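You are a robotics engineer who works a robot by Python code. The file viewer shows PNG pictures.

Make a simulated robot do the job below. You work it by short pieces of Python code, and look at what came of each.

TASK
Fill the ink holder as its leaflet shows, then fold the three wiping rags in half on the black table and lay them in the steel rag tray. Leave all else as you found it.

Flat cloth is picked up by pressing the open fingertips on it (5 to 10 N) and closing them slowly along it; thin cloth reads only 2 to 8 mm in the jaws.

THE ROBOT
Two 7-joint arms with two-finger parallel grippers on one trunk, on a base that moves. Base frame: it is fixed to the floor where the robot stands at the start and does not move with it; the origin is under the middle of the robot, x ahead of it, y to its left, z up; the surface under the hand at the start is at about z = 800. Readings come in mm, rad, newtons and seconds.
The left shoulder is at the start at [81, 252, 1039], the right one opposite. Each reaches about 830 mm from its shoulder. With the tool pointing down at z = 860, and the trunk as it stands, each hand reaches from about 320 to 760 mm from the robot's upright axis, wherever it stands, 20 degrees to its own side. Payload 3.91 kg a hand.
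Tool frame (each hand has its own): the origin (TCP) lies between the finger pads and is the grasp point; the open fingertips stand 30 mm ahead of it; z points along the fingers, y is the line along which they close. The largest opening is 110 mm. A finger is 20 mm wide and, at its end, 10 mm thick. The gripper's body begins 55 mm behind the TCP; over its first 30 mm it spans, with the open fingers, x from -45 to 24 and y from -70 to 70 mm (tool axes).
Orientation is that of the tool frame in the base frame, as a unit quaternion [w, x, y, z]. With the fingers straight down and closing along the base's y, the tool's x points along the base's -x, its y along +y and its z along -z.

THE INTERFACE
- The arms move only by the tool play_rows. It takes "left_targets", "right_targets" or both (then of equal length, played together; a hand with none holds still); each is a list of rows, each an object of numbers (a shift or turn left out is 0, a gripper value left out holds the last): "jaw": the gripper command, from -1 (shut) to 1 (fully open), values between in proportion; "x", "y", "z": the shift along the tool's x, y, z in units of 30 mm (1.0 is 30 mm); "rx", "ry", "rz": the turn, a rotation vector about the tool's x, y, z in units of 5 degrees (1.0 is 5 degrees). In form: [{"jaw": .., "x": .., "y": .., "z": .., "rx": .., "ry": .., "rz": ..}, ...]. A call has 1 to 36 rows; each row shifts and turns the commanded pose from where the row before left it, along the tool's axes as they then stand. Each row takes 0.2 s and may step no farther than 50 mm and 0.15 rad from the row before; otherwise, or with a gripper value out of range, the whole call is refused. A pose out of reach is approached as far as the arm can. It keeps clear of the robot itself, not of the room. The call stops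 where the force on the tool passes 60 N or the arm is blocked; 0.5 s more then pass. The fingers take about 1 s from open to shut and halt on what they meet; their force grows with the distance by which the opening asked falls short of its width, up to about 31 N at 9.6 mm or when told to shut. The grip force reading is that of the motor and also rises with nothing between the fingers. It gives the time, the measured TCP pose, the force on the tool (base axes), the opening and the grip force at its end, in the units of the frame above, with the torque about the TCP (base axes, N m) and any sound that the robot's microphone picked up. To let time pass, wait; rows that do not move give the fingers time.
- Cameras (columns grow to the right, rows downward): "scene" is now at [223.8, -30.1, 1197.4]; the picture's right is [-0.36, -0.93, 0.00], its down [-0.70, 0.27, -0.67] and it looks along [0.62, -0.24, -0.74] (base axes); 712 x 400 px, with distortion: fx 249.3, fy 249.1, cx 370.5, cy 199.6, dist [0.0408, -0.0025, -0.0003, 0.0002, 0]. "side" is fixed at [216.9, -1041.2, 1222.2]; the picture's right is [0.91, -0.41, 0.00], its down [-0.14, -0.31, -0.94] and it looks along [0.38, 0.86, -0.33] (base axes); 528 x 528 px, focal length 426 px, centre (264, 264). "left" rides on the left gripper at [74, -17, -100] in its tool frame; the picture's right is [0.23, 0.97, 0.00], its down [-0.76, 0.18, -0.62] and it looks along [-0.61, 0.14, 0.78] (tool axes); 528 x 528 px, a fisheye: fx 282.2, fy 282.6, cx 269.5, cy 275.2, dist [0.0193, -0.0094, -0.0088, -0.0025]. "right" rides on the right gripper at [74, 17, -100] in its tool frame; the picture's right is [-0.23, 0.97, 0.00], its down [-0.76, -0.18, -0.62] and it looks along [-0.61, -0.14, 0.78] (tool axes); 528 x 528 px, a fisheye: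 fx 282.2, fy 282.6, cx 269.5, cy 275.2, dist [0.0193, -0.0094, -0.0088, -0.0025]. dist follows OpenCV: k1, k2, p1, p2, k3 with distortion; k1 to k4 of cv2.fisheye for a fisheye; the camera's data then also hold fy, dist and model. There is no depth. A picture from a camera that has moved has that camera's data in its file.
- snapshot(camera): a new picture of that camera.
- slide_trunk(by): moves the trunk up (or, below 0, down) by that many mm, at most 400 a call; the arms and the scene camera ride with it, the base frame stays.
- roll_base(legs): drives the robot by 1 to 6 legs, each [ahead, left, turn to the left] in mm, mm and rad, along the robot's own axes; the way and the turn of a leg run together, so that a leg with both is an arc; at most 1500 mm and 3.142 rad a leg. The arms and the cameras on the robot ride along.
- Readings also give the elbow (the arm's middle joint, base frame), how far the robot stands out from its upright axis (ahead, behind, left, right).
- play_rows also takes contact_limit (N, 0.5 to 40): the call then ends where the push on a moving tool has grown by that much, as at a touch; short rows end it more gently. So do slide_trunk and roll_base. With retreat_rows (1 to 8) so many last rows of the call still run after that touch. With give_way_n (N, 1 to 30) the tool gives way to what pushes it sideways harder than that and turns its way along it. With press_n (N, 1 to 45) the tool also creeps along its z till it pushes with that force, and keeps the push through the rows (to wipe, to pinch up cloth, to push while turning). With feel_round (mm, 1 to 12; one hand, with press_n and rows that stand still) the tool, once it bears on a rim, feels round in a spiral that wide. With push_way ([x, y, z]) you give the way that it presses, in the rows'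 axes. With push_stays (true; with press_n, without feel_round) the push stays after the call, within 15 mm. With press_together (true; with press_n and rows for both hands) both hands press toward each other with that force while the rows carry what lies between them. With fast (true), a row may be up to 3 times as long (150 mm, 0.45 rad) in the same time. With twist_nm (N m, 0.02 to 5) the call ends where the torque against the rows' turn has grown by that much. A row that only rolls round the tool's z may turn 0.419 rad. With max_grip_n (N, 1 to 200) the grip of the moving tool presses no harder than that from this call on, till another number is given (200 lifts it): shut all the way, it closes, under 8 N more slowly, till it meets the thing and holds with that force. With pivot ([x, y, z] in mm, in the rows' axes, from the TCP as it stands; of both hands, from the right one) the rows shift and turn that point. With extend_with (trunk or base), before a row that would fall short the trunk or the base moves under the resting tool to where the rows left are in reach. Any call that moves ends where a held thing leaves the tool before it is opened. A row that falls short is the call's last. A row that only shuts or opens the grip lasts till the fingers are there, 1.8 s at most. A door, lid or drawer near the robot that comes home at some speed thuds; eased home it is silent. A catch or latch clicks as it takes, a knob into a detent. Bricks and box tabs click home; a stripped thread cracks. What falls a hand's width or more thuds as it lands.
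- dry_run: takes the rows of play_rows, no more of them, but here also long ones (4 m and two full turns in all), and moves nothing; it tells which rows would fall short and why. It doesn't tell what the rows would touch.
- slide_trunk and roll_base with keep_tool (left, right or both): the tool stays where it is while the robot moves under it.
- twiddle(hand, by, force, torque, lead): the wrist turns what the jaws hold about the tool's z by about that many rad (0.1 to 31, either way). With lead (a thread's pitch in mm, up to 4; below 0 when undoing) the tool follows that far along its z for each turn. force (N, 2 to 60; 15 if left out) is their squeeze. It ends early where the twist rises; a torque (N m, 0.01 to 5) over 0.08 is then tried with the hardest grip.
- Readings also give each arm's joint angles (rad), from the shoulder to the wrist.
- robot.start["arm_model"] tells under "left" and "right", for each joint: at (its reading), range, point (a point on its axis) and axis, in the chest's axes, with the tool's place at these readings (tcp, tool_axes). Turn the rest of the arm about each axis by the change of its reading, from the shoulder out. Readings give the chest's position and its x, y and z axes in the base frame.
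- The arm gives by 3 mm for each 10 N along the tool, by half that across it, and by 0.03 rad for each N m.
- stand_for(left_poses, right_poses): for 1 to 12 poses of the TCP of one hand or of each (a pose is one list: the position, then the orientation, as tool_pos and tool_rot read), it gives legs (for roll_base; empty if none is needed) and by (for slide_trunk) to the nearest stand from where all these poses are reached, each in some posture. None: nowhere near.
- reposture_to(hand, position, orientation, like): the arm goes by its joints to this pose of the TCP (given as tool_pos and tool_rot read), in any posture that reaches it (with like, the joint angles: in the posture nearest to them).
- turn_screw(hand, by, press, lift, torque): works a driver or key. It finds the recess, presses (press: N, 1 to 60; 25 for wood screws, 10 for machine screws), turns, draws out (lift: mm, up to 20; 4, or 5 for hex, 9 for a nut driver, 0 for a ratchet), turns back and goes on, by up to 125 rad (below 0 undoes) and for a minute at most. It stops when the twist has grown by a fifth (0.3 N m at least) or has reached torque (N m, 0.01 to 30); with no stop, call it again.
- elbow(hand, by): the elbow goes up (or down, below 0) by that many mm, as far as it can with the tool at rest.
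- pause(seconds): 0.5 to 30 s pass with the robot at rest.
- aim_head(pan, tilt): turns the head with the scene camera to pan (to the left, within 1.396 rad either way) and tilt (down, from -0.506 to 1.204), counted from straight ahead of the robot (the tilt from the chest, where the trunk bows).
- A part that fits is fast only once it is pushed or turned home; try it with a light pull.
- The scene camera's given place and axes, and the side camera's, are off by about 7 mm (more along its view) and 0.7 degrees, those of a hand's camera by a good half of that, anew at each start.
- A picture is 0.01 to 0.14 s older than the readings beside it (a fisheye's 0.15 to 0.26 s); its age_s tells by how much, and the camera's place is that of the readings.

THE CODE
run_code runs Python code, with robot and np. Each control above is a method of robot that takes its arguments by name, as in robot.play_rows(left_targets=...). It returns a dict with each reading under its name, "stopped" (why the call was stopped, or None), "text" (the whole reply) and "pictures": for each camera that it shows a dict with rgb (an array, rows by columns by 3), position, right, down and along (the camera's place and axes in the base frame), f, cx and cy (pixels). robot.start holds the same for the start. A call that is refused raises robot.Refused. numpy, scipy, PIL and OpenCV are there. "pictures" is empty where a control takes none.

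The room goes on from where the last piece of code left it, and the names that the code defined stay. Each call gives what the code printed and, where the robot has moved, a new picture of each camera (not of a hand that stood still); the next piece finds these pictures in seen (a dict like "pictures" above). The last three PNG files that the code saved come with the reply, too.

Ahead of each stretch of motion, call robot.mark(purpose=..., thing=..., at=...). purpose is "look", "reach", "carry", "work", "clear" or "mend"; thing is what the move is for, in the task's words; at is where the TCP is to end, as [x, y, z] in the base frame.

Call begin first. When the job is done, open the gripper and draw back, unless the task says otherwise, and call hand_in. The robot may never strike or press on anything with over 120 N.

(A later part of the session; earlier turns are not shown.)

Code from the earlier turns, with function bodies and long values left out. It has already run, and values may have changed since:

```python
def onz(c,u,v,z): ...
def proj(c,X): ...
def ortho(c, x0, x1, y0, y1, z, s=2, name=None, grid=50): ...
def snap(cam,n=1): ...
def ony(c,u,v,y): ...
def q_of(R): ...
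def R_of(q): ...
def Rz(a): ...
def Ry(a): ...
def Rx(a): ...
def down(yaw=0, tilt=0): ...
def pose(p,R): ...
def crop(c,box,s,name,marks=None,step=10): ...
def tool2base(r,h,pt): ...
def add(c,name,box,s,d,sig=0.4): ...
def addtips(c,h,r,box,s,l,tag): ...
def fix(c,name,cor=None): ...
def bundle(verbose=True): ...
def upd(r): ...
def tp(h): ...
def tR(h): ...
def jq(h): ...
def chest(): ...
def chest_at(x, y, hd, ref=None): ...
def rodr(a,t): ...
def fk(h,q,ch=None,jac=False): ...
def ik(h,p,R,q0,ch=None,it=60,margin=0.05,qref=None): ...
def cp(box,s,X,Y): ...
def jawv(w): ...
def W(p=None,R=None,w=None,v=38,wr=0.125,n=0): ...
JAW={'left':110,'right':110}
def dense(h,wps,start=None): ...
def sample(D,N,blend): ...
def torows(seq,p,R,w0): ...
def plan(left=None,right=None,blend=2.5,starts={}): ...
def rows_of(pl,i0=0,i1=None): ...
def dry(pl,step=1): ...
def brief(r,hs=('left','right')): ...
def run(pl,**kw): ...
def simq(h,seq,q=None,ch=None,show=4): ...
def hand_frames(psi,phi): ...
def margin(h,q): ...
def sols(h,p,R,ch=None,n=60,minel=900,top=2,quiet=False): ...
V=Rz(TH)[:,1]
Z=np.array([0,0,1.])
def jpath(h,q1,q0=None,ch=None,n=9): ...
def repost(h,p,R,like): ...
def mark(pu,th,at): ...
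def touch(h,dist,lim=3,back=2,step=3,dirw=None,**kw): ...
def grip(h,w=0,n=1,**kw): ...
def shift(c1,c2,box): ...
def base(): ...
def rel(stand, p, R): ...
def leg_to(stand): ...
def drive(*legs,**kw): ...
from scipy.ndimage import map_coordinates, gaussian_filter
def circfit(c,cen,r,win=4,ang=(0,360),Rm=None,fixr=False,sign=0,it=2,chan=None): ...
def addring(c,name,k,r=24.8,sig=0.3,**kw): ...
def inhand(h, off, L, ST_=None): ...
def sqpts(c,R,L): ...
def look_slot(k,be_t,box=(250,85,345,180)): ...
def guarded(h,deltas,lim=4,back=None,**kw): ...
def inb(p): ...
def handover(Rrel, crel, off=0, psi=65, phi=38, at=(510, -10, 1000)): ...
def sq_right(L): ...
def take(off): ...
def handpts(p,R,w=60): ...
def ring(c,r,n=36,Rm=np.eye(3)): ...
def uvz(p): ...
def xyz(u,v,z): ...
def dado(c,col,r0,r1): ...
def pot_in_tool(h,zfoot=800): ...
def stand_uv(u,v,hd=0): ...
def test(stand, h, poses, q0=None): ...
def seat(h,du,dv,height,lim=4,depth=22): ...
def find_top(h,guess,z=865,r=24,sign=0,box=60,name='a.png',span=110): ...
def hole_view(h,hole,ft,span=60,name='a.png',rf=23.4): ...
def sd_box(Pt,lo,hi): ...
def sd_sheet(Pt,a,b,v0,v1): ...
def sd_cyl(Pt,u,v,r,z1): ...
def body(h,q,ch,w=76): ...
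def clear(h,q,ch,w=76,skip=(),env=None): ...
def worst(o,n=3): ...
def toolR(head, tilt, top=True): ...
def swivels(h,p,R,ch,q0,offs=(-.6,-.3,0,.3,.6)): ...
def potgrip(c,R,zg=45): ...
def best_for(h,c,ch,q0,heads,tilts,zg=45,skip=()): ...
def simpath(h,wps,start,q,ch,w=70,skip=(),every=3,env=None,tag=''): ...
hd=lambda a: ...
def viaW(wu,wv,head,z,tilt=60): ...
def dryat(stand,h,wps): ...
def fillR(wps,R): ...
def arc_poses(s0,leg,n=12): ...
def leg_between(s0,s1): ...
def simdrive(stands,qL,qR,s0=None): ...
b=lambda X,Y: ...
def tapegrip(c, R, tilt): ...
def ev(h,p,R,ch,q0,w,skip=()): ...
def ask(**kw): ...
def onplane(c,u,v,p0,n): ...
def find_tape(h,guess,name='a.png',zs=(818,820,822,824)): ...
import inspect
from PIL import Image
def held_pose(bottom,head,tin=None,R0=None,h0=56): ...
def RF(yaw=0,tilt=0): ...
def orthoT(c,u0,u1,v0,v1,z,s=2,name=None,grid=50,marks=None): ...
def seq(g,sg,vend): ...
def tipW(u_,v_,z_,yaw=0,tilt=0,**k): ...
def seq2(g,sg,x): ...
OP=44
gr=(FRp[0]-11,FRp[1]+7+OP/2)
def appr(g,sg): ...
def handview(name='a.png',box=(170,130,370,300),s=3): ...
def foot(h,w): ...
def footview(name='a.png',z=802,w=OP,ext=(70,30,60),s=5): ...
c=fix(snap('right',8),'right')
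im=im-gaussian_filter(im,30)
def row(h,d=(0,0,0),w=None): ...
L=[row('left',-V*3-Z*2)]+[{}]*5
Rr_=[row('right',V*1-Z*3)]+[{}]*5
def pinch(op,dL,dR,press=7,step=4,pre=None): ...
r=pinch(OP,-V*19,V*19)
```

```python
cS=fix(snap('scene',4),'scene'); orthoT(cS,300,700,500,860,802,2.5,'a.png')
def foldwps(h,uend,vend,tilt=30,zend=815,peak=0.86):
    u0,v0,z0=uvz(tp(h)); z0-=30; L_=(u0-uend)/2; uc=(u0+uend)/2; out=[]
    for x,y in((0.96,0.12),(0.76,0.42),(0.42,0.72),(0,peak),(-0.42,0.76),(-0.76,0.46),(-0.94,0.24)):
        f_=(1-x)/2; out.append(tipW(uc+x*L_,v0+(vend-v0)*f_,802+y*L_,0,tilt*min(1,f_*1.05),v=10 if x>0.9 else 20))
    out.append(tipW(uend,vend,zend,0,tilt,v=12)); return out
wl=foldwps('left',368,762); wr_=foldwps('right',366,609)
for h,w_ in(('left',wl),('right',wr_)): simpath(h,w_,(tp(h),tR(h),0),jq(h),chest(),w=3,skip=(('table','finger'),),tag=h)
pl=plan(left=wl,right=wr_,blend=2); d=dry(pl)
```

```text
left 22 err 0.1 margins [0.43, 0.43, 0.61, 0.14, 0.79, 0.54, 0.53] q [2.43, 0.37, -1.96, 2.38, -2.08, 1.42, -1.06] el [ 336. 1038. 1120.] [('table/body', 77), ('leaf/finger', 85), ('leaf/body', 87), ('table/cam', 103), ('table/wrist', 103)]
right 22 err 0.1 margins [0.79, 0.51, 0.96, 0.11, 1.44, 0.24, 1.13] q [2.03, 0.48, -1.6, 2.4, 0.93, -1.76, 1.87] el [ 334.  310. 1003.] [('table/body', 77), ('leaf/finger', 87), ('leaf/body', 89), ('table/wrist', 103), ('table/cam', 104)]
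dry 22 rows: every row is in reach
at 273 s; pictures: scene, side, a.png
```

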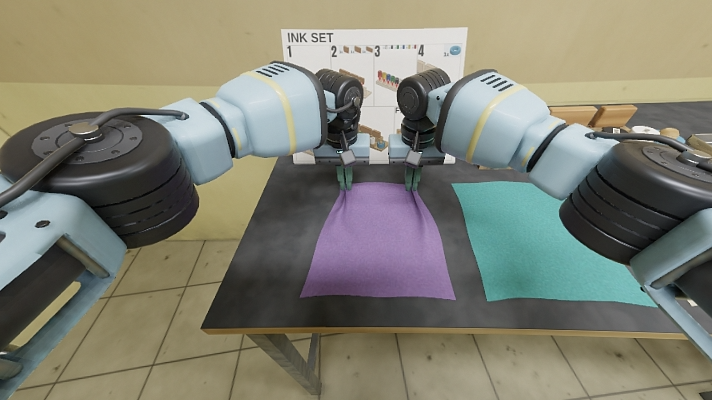

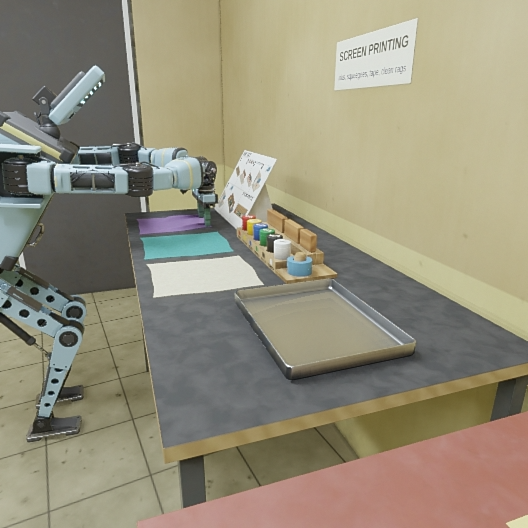

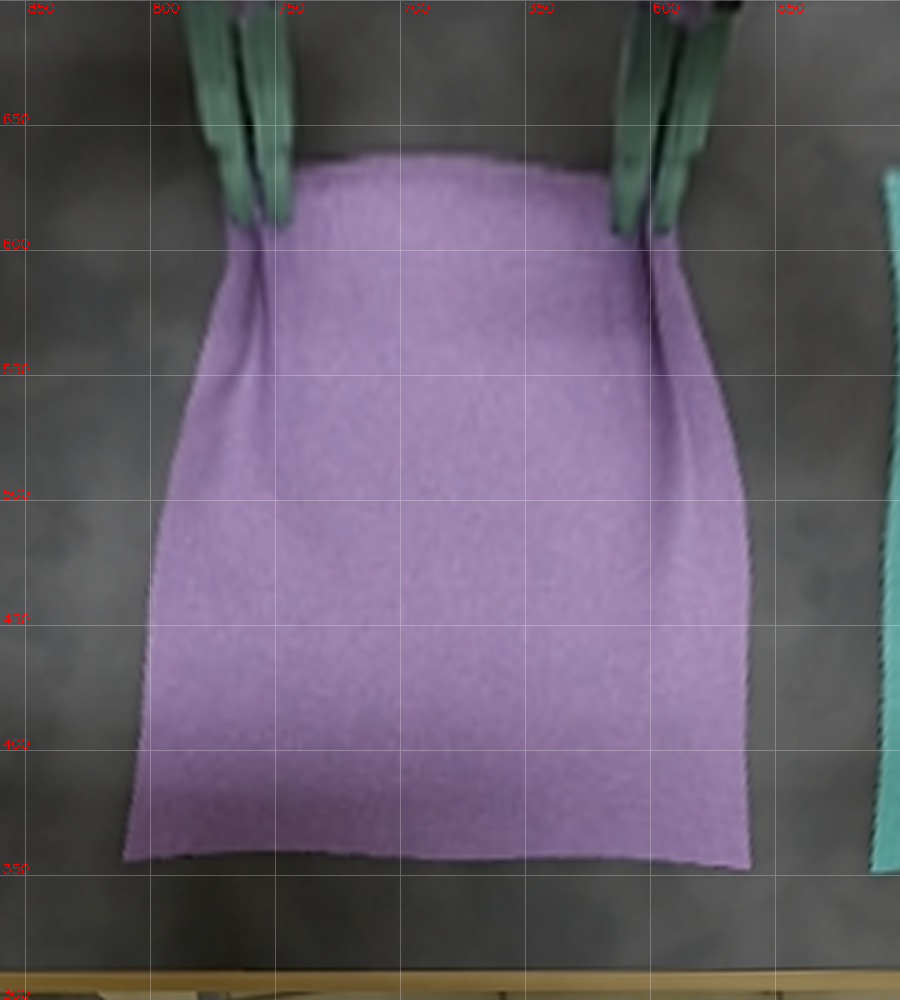

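```python
wl=foldwps('left',383,761.5,zend=817); wr_=foldwps('right',381,609.5,zend=817)
pl=plan(left=wl,right=wr_,blend=2); d=dry(pl)
if 'short' not in d['text']:
    mark('work','purple rag',wr_[-1]['p']); r=run(pl)
handview(box=(120,100,420,330),s=2.2)
```

```text
dry 20 rows: every row is in reach
t 277.1 stopped: None | base [3.8, 692.1, -0.081] chest [67.2, 685.9, 1051.0]
  left [429.0, 727.6, 840.6] F [-0.1, 0.5, 0.1] T [-0.01, -0.02, 0.0] w 2.7 5.3 q [2.43, 0.39, -1.94, 2.33, -2.06, 1.4, -1.12] el [420.4, 1016.4, 1114.8]
  right [414.1, 578.8, 841.6] F [0.0, -0.1, 0.3] T [0.01, -0.02, 0.01] w 2.9 10.7 q [2.02, 0.49, -1.58, 2.36, 0.94, -1.74, 1.82] el [357.7, 278.0, 999.7]
   ["left joints allow a turn about the tool's z of: [2.094, -4.538]", "right joints allow a turn about the tool's z of: [1.396, -5.411]"]
  err left [ 0.5 -1.6 -2.4] [-0.48, 0.56, -0.11]
  err right [-0.1  1.  -1.4] [0.37, 0.3, -0.24]
at 277 s; pictures: scene, right, left, side, a.png
```

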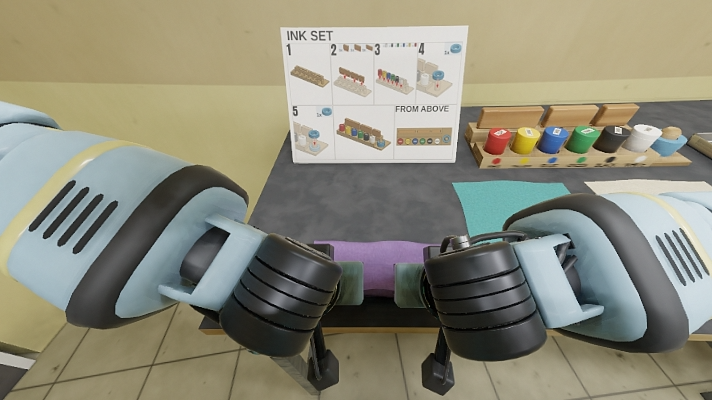

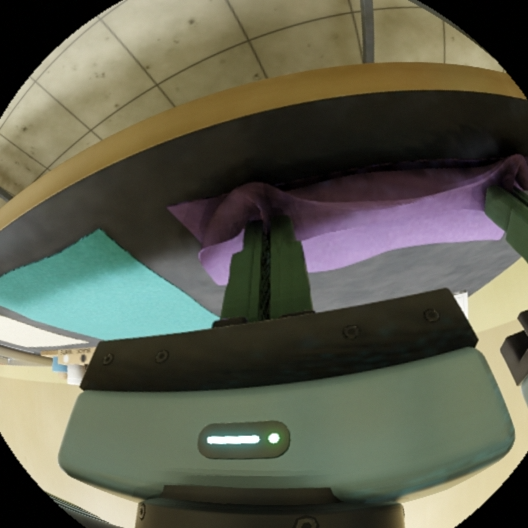

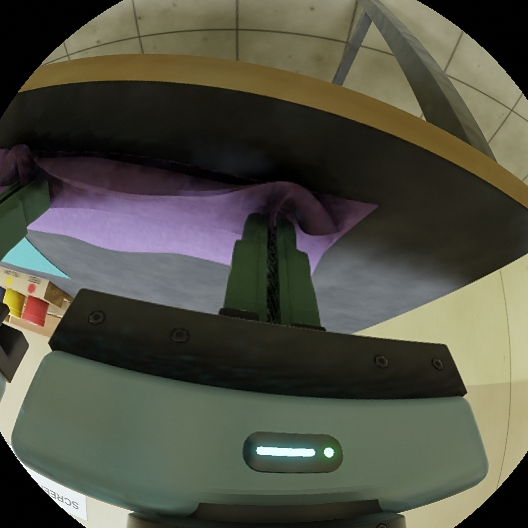

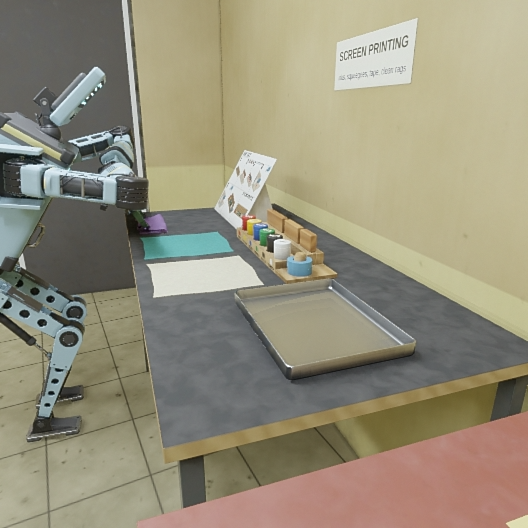

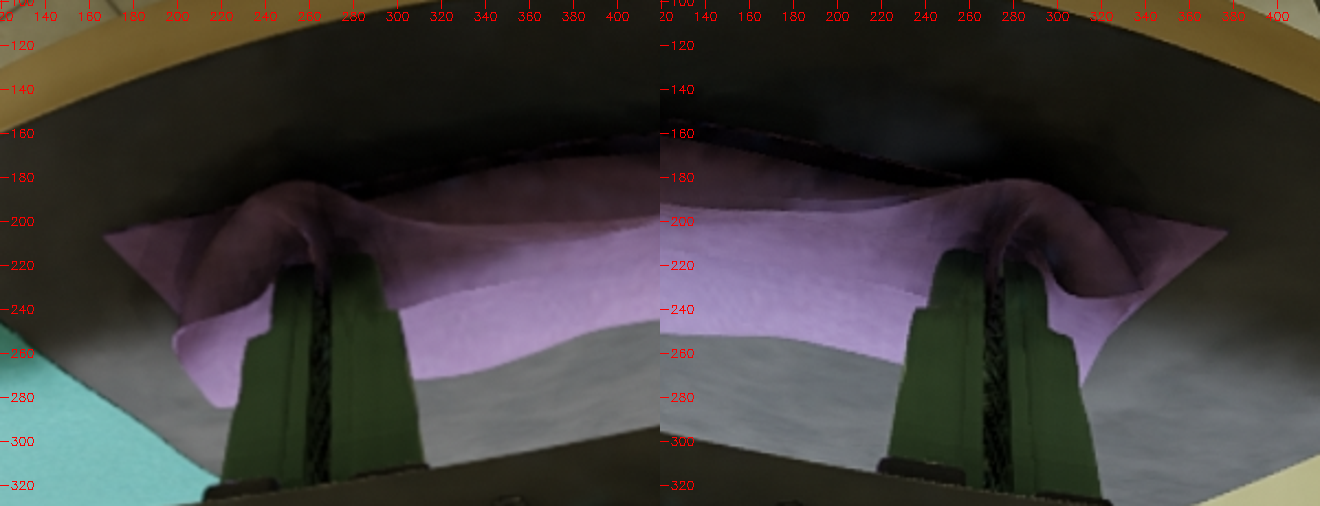

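```python
cL=fix(snap('left',4),'left'); cR=fix(snap('right',4),'right'); cS=fix(snap('scene',4),'scene')
print('NR',uvz(onz(cR,166.5,207,801)),'NL',uvz(onz(cL,377.5,205,801)),'mid edge',uvz(onz(cR,400,163,801)),uvz(onz(cL,140,157,801)))
print('curl base mid',uvz(onz(cR,400,170,805)),uvz(onz(cL,140,165,805)))
print('crease',[uvz(onz(cS,*p,812)).round() for p in((316,242),(376,241),(436,245))])
print('top edge mid',[uvz(onz(cR,400,200,z)).round() for z in(810,820,830)])
g=lambda c:dict(c,rgb=(255*(c['rgb']/255.)**0.55).astype('uint8'))
Image.fromarray(np.vstack([crop(g(cR),(140,120,528,320),3.4,None,step=20),crop(g(cL),(0,120,388,320),3.4,None,step=20)])).save('a.png')
crop(g(cS),(290,220,470,320),6,'b.png')
```

```text
NR [350.1 565.3 801. ] NL [354.3 810.  801. ] mid edge [354.4 686.  801. ] [356.2 687.4 801. ]
curl base mid [355.  684.5 805. ] [357.6 688.8 805. ]
crease [array([455., 797., 812.]), array([457., 686., 812.]), array([448., 576., 812.])]
top edge mid [array([375., 686., 810.]), array([359., 680., 820.]), array([343., 673., 830.])]
at 277 s; pictures: a.png, b.png
```

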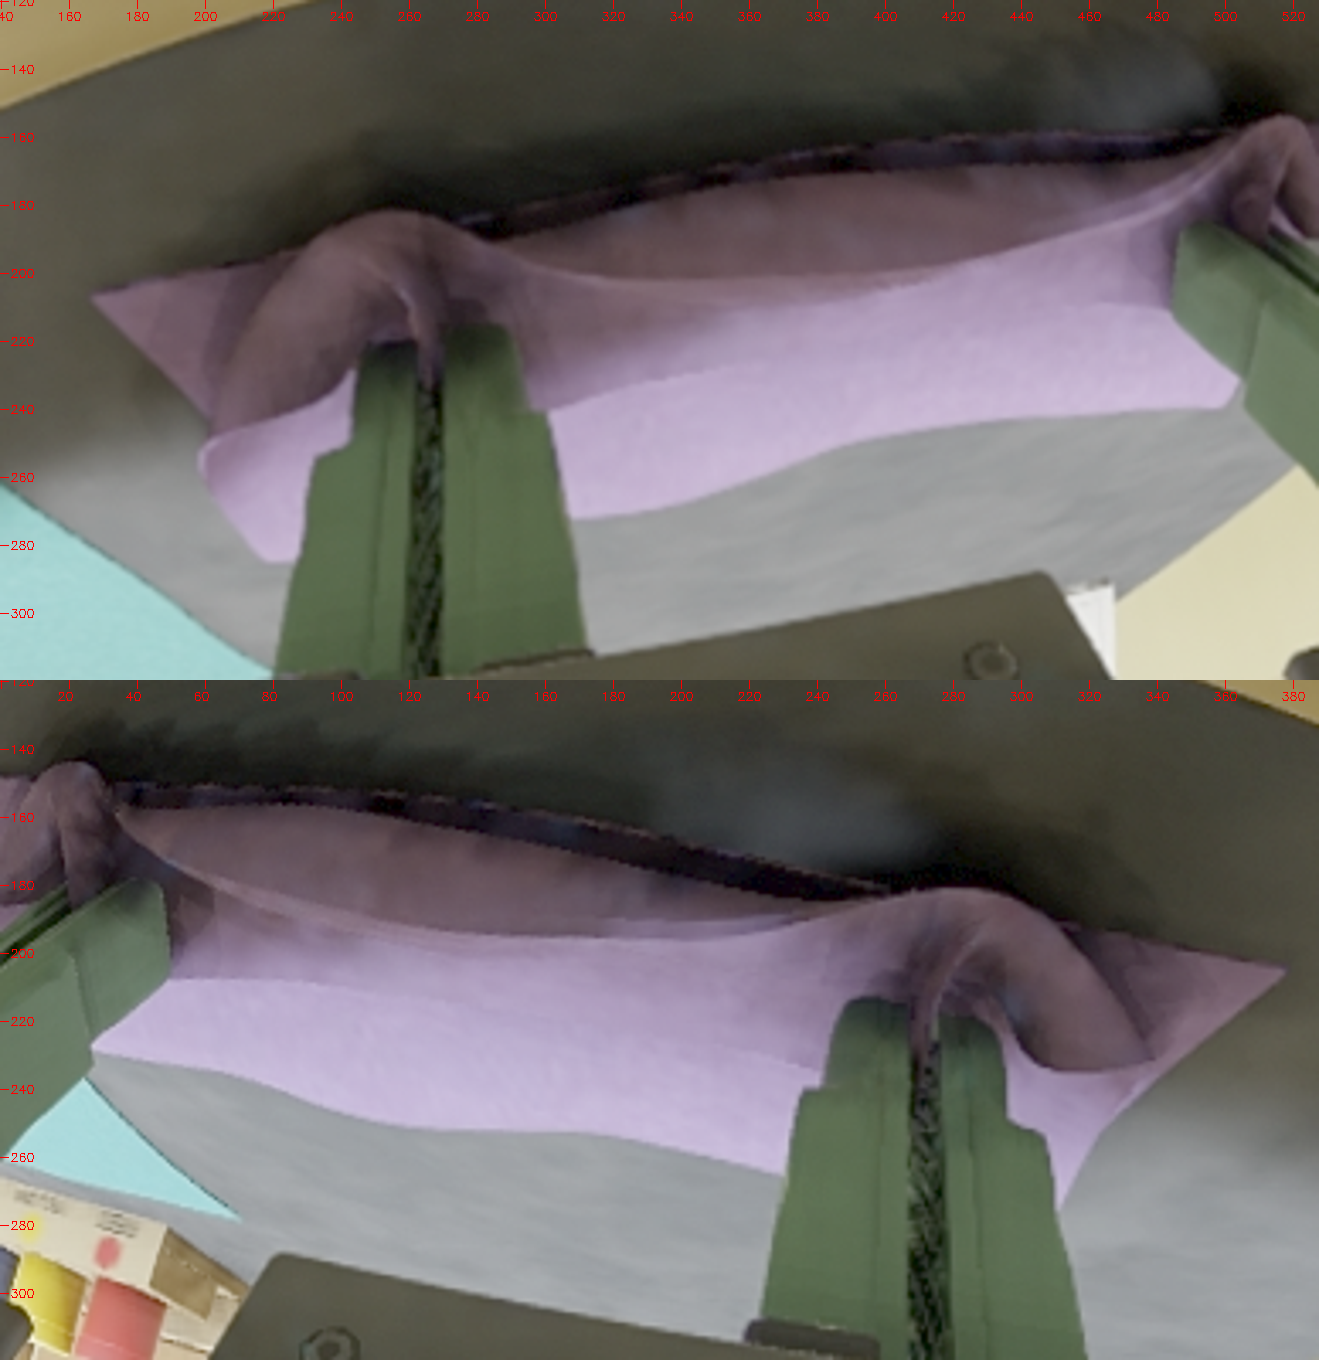

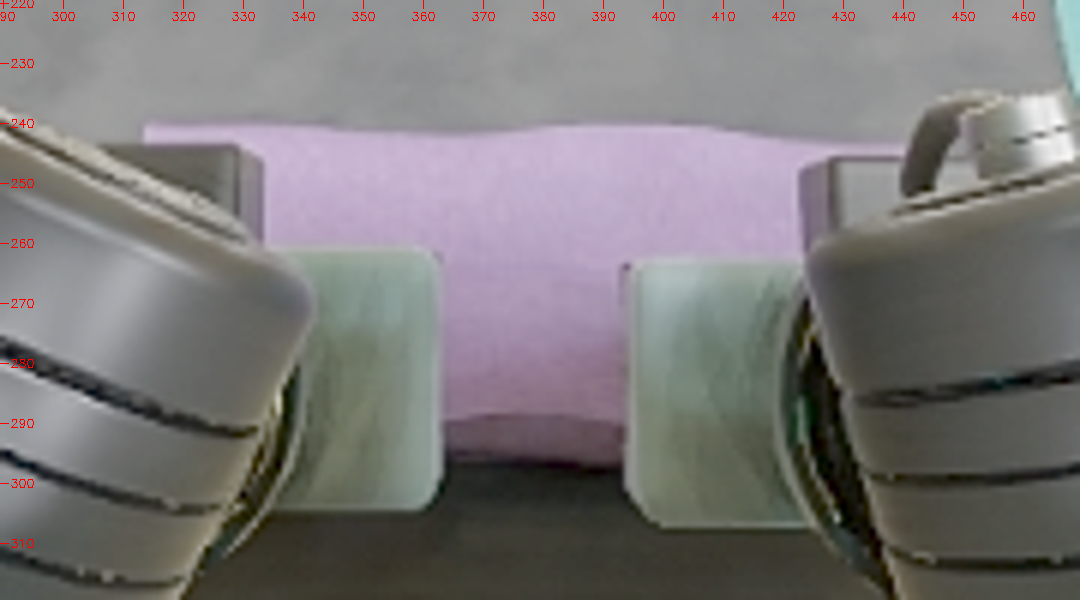

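```python
for z in (804,808,812,816,820):
    print(z,'scene',uvz(onz(cS,385,240.2,z)).round(),'R',uvz(onz(cR,430,244,z)).round(),uvz(onz(cR,400,248,z)).round(),'L',uvz(onz(cL,120,251,z)).round(),uvz(onz(cL,170,253,z)).round(),'| hem edge L',uvz(onz(cL,130,212,z)).round(),'R',uvz(onz(cR,400,222,z)).round(), 'curl S',uvz(onz(cS,378,297,z)).round(),uvz(onz(cS,378,288.5,z)).round())
print(uvz(cR['position']),uvz(cL['position']),uvz(cS['position']))
cD=fix(snap('side',6),'side'); crop(cD,(110,190,200,250),12,'a.png',proj(cD,np.array([xyz(u_,560,z) for u_ in(350,400,450,500) for z in(800,815)])))
```

```text
804 scene [464. 668. 804.] R [459. 735. 804.] [456. 706. 804.] L [474. 644. 804.] [459. 693. 804.] | hem edge L [406. 672. 804.] R [411. 696. 804.] curl S [355. 684. 804.] [369. 683. 804.]
808 scene [461. 669. 808.] R [449. 730. 808.] [446. 703. 808.] L [464. 648. 808.] [450. 695. 808.] | hem edge L [399. 675. 808.] R [404. 693. 808.] curl S [353. 684. 808.] [367. 683. 808.]
812 scene [458. 669. 812.] R [439. 726. 812.] [436. 699. 812.] L [455. 653. 812.] [440. 697. 812.] | hem edge L [392. 678. 812.] R [396. 690. 812.] curl S [351. 684. 812.] [365. 683. 812.]
816 scene [455. 669. 816.] R [429. 721. 816.] [427. 696. 816.] L [445. 657. 816.] [431. 700. 816.] | hem edge L [386. 681. 816.] R [388. 687. 816.] curl S [350. 684. 816.] [363. 684. 816.]
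820 scene [453. 669. 820.] R [420. 716. 820.] [417. 692. 820.] L [435. 662. 820.] [422. 702. 820.] | hem edge L [379. 684. 820.] R [381. 684. 820.] curl S [348. 684. 820.] [361. 684. 820.]
[247.1 631.3 890.4] [253.7 743.4 893.4] [ 185.4  690.5 1197.7]
at 277 s; pictures: a.png
```

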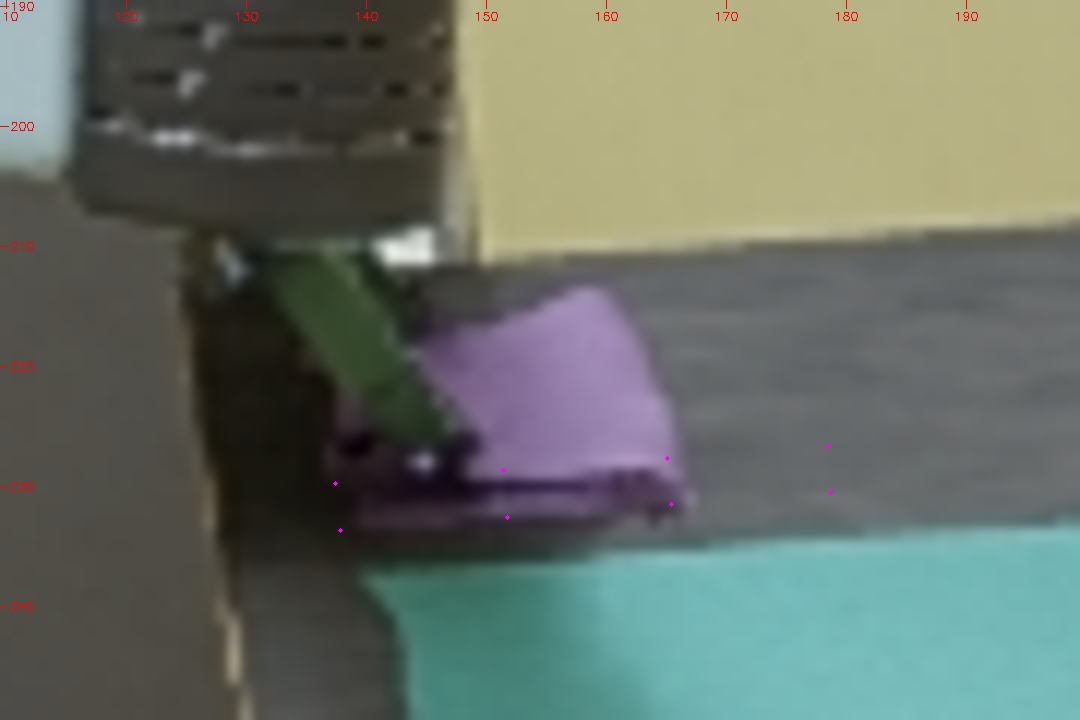

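```python
def relay(v_,du,T=56):
    P=[(410,860,32,16),(452,912,32,20),(482,937,30,20),(514,915,30,14),(514,912,30,14),(472,886,41,18),(430,856,51,16),(405,834,T,12)]
    return [tipW(u_+du,v_,z_,0,t_,v=s_,n=(1 if i==4 else 0)) for i,(u_,z_,t_,s_) in enumerate(P)]
for T in (52,56,60):
    wl=relay(762,1,T); wr_=relay(610,-2,T)
    for h,w_ in(('left',wl),('right',wr_)): simpath(h,w_,(tp(h),tR(h),0),jq(h),chest(),w=3,skip=(('table','finger'),),tag=h)
    pl=plan(left=wl,right=wr_,blend=1.5); d=dry(pl)
```

```text
left 25 err 0.3 margins [0.37, 0.69, 0.5, 0.09, 0.39, 0.35, 1.37] q [2.42, 0.29, -2.07, 2.43, -2.47, 1.65, -0.88] el [ 346. 1012. 1111.] [('table/cam', 61), ('table/body', 68), ('table/wrist', 84), ('table/fore', 132), ('leaf/finger', 226)]
right 25 err 0.2 margins [0.74, 0.84, 0.82, 0.06, 1.68, 0.12, 1.09] q [2.03, 0.44, -1.75, 2.45, 0.48, -1.89, 1.91] el [339. 323. 995.] [('table/cam', 63), ('table/body', 68), ('table/wrist', 85), ('table/fore', 106), ('table/elbow', 110)]
dry 24 rows: every row is in reach
left 25 err 0.3 margins [0.37, 0.66, 0.46, 0.08, 0.32, 0.29, 1.37] q [2.4, 0.26, -2.1, 2.44, -2.55, 1.72, -0.84] el [ 349. 1002. 1105.] [('table/cam', 56), ('table/body', 62), ('table/wrist', 78), ('table/fore', 126), ('leaf/finger', 226)]
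right 25 err 0.3 margins [0.74, 0.83, 0.76, 0.05, 1.68, 0.08, 1.07] q [2.02, 0.42, -1.8, 2.46, 0.38, -1.92, 1.94] el [341. 328. 992.] [('table/cam', 59), ('table/body', 62), ('table/wrist', 79), ('table/fore', 98), ('table/elbow', 106)]
dry 24 rows: every row is in reach
left 25 err 0.3 margins [0.37, 0.62, 0.42, 0.07, 0.24, 0.22, 1.38] q [2.39, 0.22, -2.14, 2.44, -2.62, 1.79, -0.8] el [ 352.  991. 1099.] [('table/cam', 51), ('table/body', 56), ('table/wrist', 71), ('table/fore', 119), ('table/elbow', 218)]
right 25 err 0.6 margins [0.74, 0.8, 0.69, 0.05, 1.68, 0.05, 1.03] q [2.04, 0.4, -1.87, 2.46, 0.29, -1.96, 1.97] el [344. 335. 993.] [('table/cam', 53), ('table/body', 56), ('table/wrist', 72), ('table/fore', 92), ('table/elbow', 105)]
dry 24 rows: every row is in reach
at 277 s; pictures: scene, side
```

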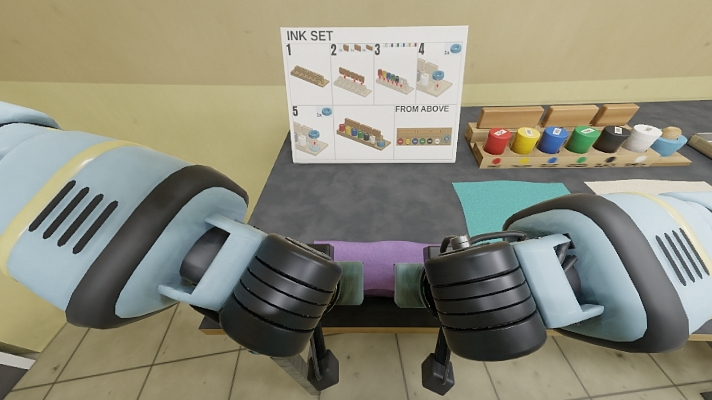

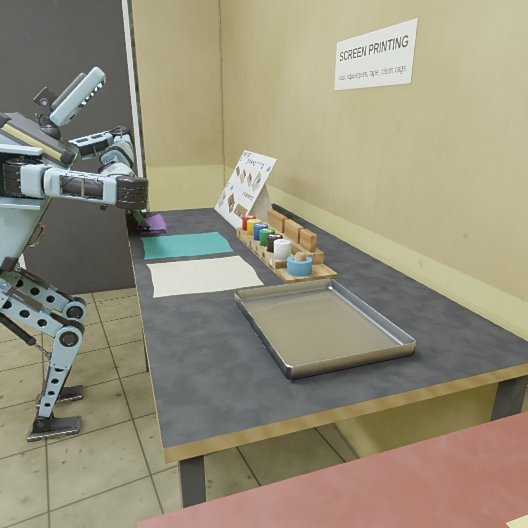

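```python
wl=relay(762,1)[:4]; wr_=relay(610,-2)[:4]
pl=plan(left=wl,right=wr_,blend=1.5)
mark('mend','purple rag',wr_[-1]['p']); r=run(pl)
def sideview(name='b.png',box=(110,165,220,250),s=9,v_=560):
    cD=fix(snap('side',6),'side'); crop(cD,box,s,name,proj(cD,np.array([xyz(u_,v_,z) for u_ in(350,400,450,500,550) for z in(800,850,900)])))
sideview()
cS=fix(snap('scene',4),'scene'); orthoT(cS,300,700,500,860,802,2,'a.png')
```

```text
t 280.1 stopped: None | base [3.8, 692.1, -0.081] chest [67.3, 686.7, 1053.6]
  left [558.3, 718.9, 940.3] F [0.3, -0.2, -0.2] T [-0.04, 0.01, -0.02] w 2.7 5.0 q [2.54, 0.43, -1.82, 1.9, -1.8, 1.32, -1.63] el [405.0, 1026.0, 1150.5]
  right [546.4, 568.0, 939.7] F [0.6, 0.0, 0.0] T [0.02, 0.02, 0.05] w 2.9 10.7 q [2.18, 0.47, -1.42, 1.92, 1.13, -1.65, 1.4] el [361.5, 284.9, 1054.7]
   ["left joints allow a turn about the tool's z of: [1.396, -4.887]", "right joints allow a turn about the tool's z of: [1.745, -4.538]"]
  err left [-1.8 -0.1 -0.7] [0.04, -0.27, 0.04]
  err right [ 1.6  0.3 -1.3] [-0.22, -0.04, -0.27]
at 280 s; pictures: scene, right, left, side, b.png, a.png
```

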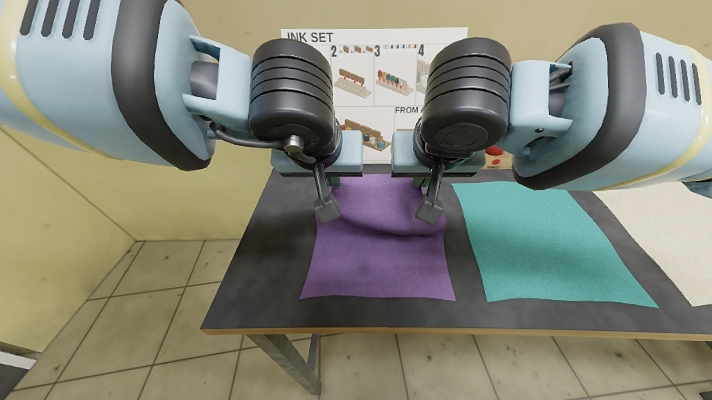

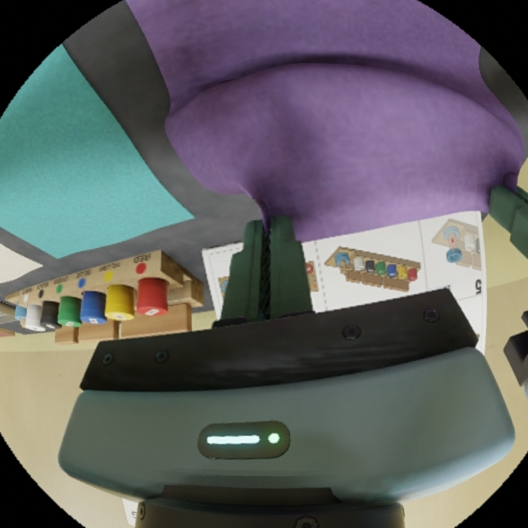

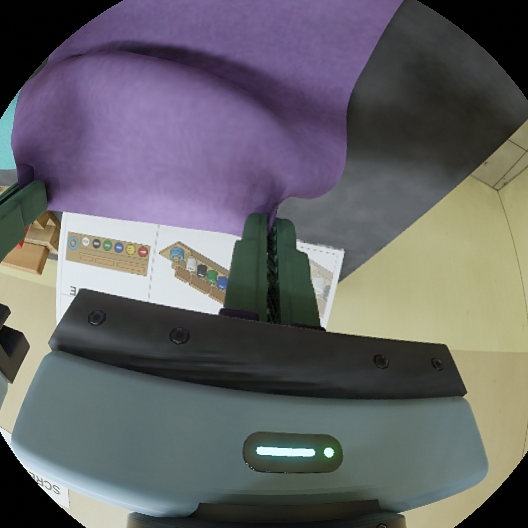

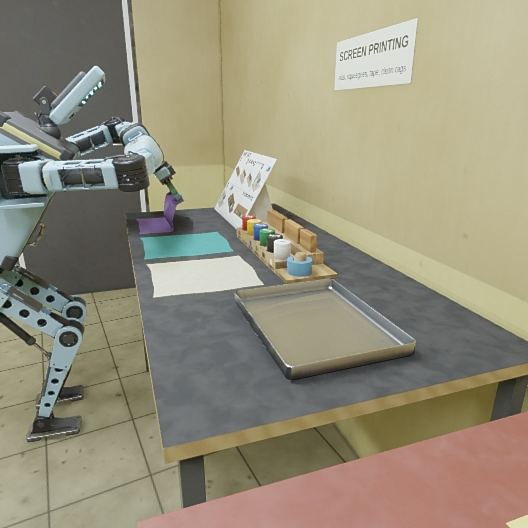

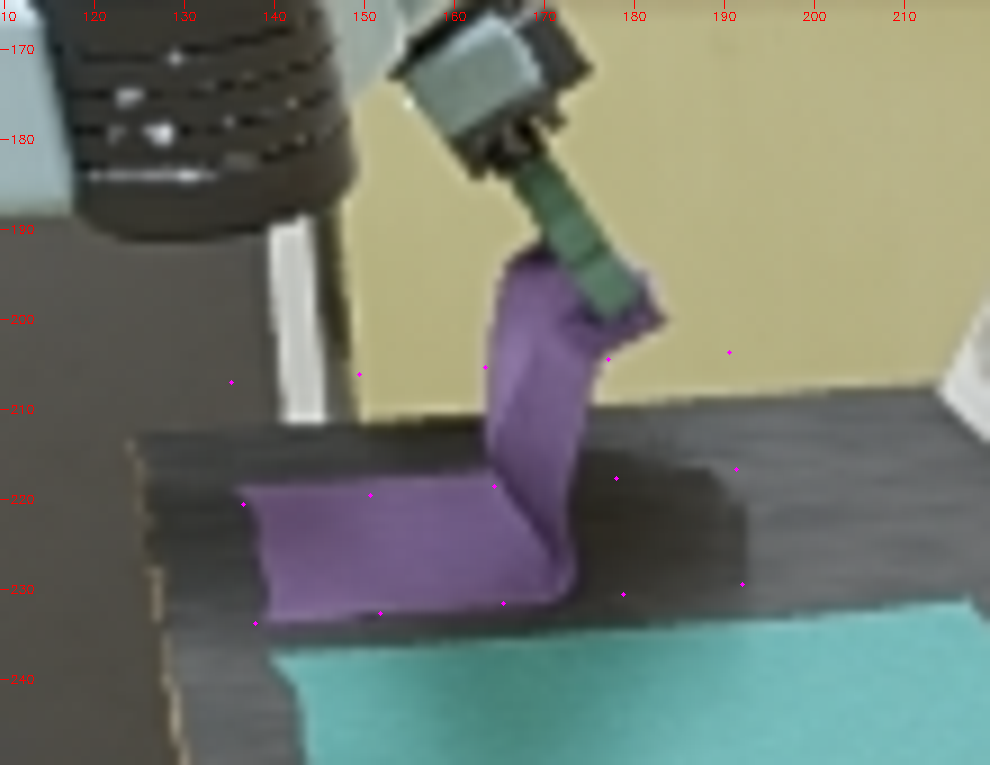

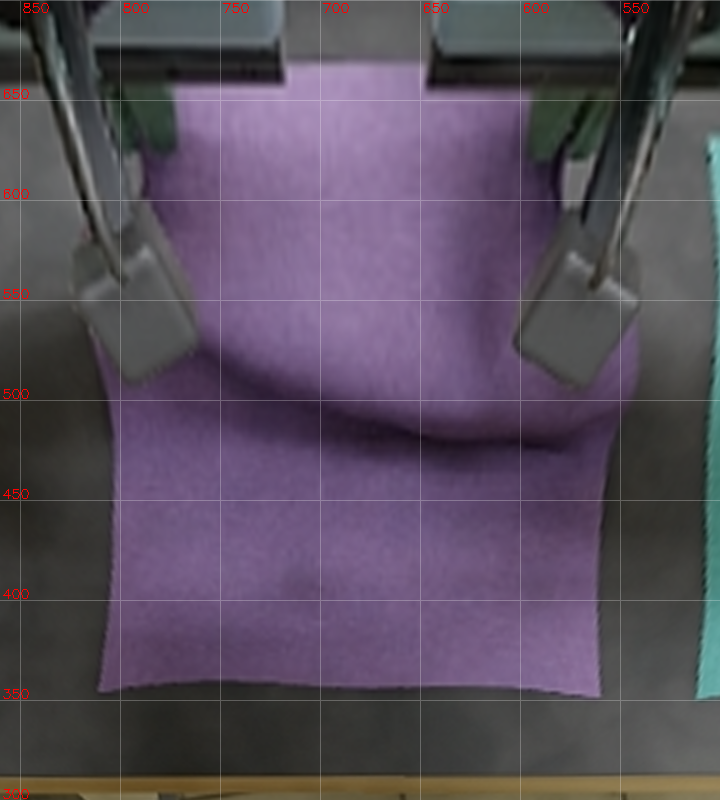

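```python
def lay2(v_,du):
    P=[(480,892,40,18),(443,861,51,16),(417,838,58,12)]
    return [tipW(u_+du,v_,z_,0,t_,v=s_,wr=0.08) for (u_,z_,t_,s_) in P]
wl=lay2(762,1); wr_=lay2(610,-2)
pl=plan(left=wl,right=wr_,blend=1.5); d=dry(pl)
if 'short' not in d['text']:
    mark('work','purple rag',wr_[-1]['p']); r=run(pl)
sideview()
cS=fix(snap('scene',4),'scene'); orthoT(cS,300,600,500,860,808,2,'a.png')
```

```text
dry 11 rows: every row is in reach
t 283.1 stopped: None | base [3.8, 692.1, -0.081] chest [66.2, 686.4, 1052.2]
  left [454.6, 728.4, 856.4] F [0.0, -0.3, -0.2] T [0.0, 0.01, -0.04] w 2.7 5.1 q [2.4, 0.27, -2.1, 2.41, -2.58, 1.72, -0.87] el [429.8, 977.4, 1104.9]
  right [436.3, 577.4, 854.9] F [0.3, -0.5, 1.1] T [-0.02, 0.0, -0.02] w 2.9 11.5 q [2.03, 0.44, -1.82, 2.44, 0.33, -1.9, 1.92] el [362.6, 294.6, 995.8]
   ["left joints allow a turn about the tool's z of: [1.92, -4.363]", "right joints allow a turn about the tool's z of: [2.618, -3.142]"]
  err left [1.6 0.7 2.5] [0.1, 0.2, -0.01]
  err right [-1.4  1.   1. ] [0.22, -0.22, 0.45]
at 283 s; pictures: scene, right, left, side, b.png, a.png
```

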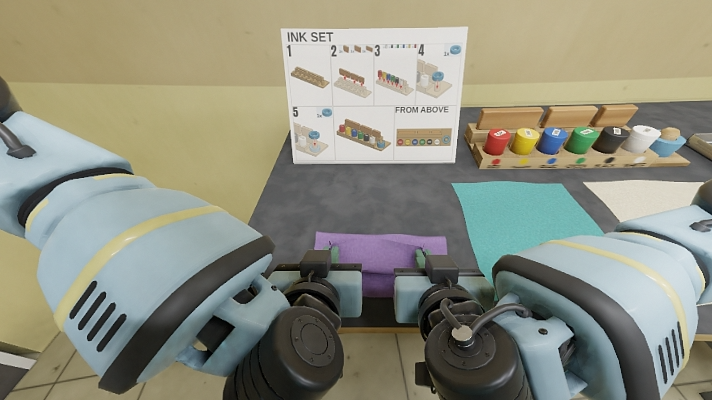

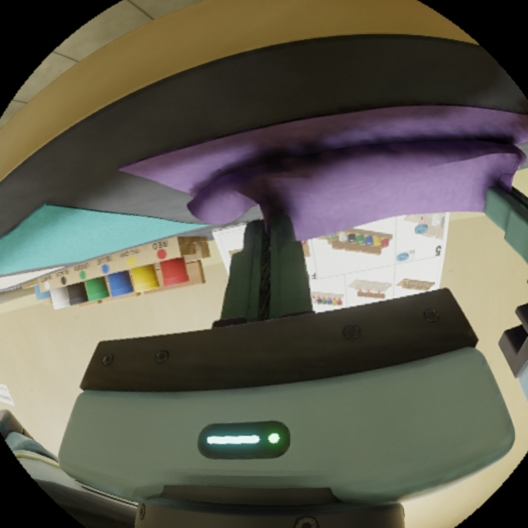

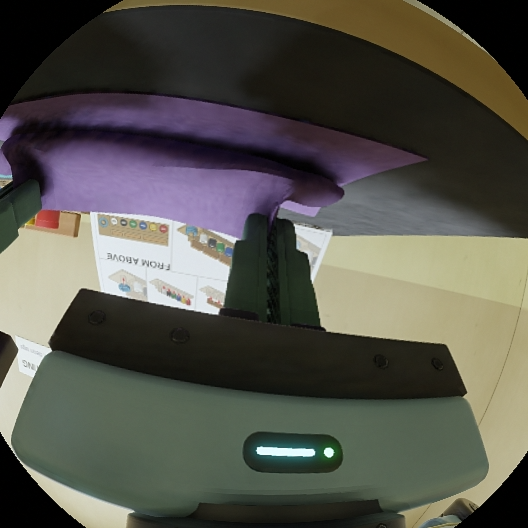

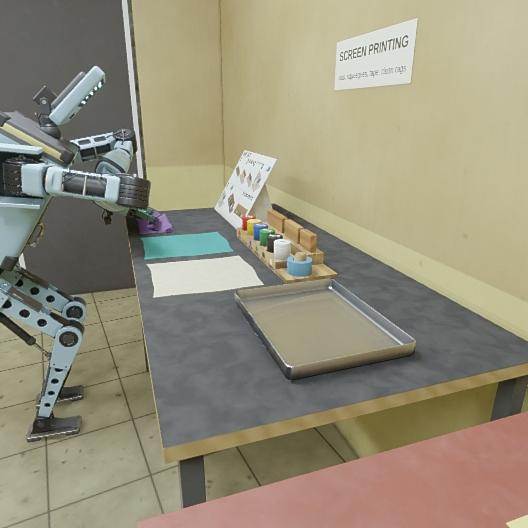

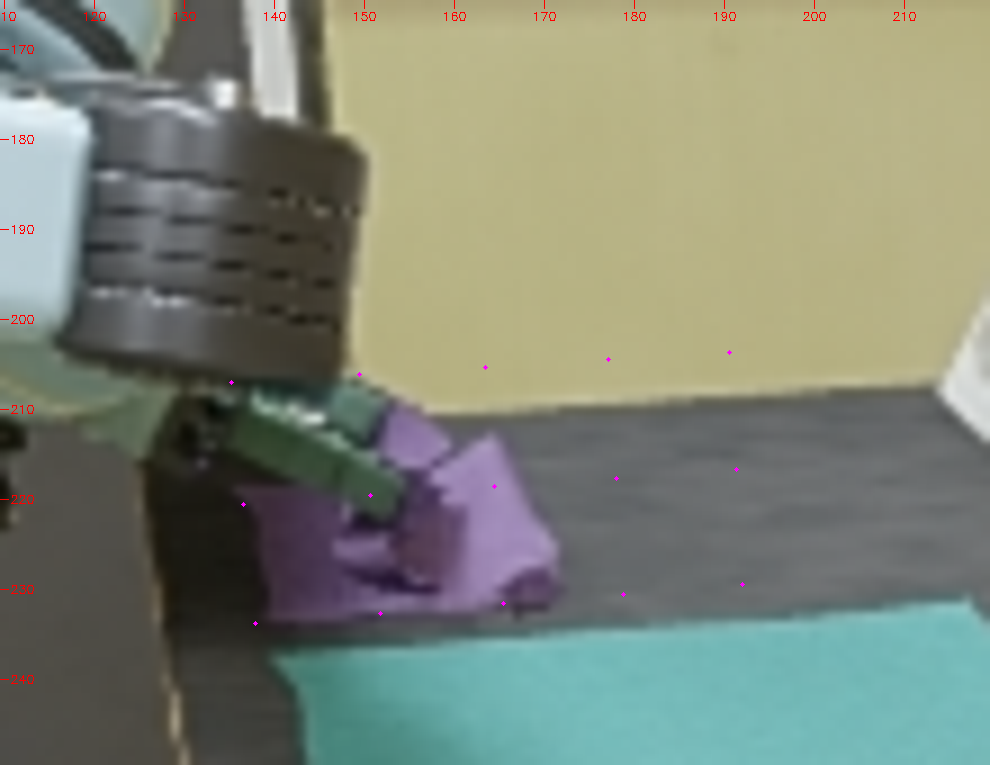

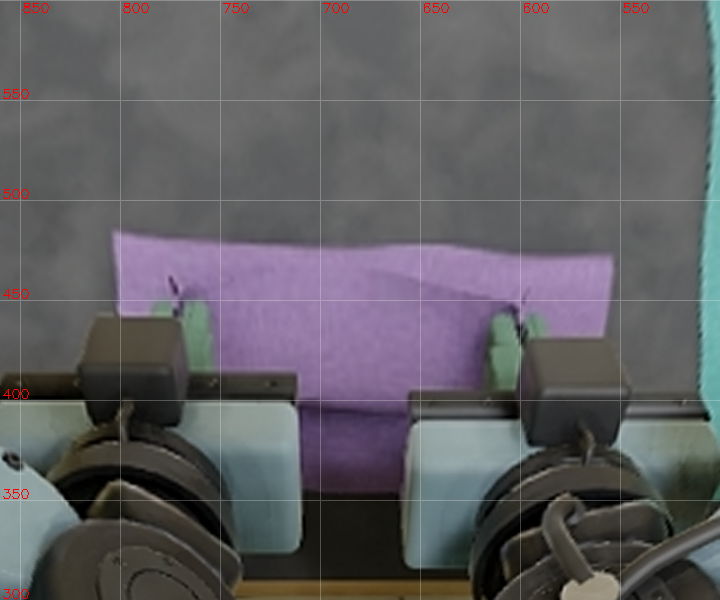

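```python
wl=[tipW(403,762,816,0,59,v=8)]; wr_=[tipW(402,610,816,0,59,v=8)]
for h,w_ in(('left',wl),('right',wr_)): simpath(h,w_,(tp(h),tR(h),0),jq(h),chest(),w=3,skip=(('table','finger'),),tag=h)
pl=plan(left=wl,right=wr_,blend=1.5); d=dry(pl)
if 'short' not in d['text']:
    mark('work','purple rag',wr_[-1]['p']); r=run(pl)
sideview(box=(120,195,190,245),s=14)
cS=fix(snap('scene',4),'scene'); orthoT(cS,300,600,500,860,808,2,'a.png')
```

```text
left 7 err 0.1 margins [0.57, 0.62, 0.4, 0.09, 0.2, 0.21, 2.13] q [2.33, 0.22, -2.16, 2.42, -2.66, 1.79, -0.8] el [ 354.  991. 1081.] [('table/body', 40), ('table/cam', 46), ('table/wrist', 57), ('table/fore', 108), ('table/elbow', 201)]
right 6 err 0.1 margins [0.94, 0.81, 0.68, 0.07, 2.53, 0.07, 1.04] q [1.98, 0.41, -1.89, 2.44, 0.25, -1.93, 1.96] el [338. 332. 978.] [('table/body', 40), ('table/cam', 49), ('table/wrist', 57), ('table/fore', 79), ('table/elbow', 92)]
dry 6 rows: every row is in reach
t 284.7 stopped: None | base [3.9, 692.1, -0.081] chest [66.1, 686.4, 1052.3]
  left [438.4, 729.1, 834.7] F [1.5, -0.1, 4.3] T [0.0, -0.14, 0.01] w 3.2 5.1 q [2.32, 0.22, -2.16, 2.42, -2.67, 1.8, -0.8] el [435.1, 957.2, 1081.2]
  right [424.7, 577.0, 833.2] F [1.7, 0.0, 3.6] T [0.02, -0.14, -0.04] w 2.9 11.3 q [1.97, 0.41, -1.88, 2.44, 0.24, -1.94, 1.95] el [364.6, 302.9, 976.6]
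   ["left joints allow a turn about the tool's z of: [1.745, -4.014]", "right joints allow a turn about the tool's z of: [2.618, -2.967]"]
  err left [0.6 0.2 3.2] [0.07, -0.29, 0.08]
  err right [ 0.2 -0.5  1.7] [-0.12, -0.23, -0.28]
at 285 s; pictures: scene, right, left, side, b.png, a.png
```

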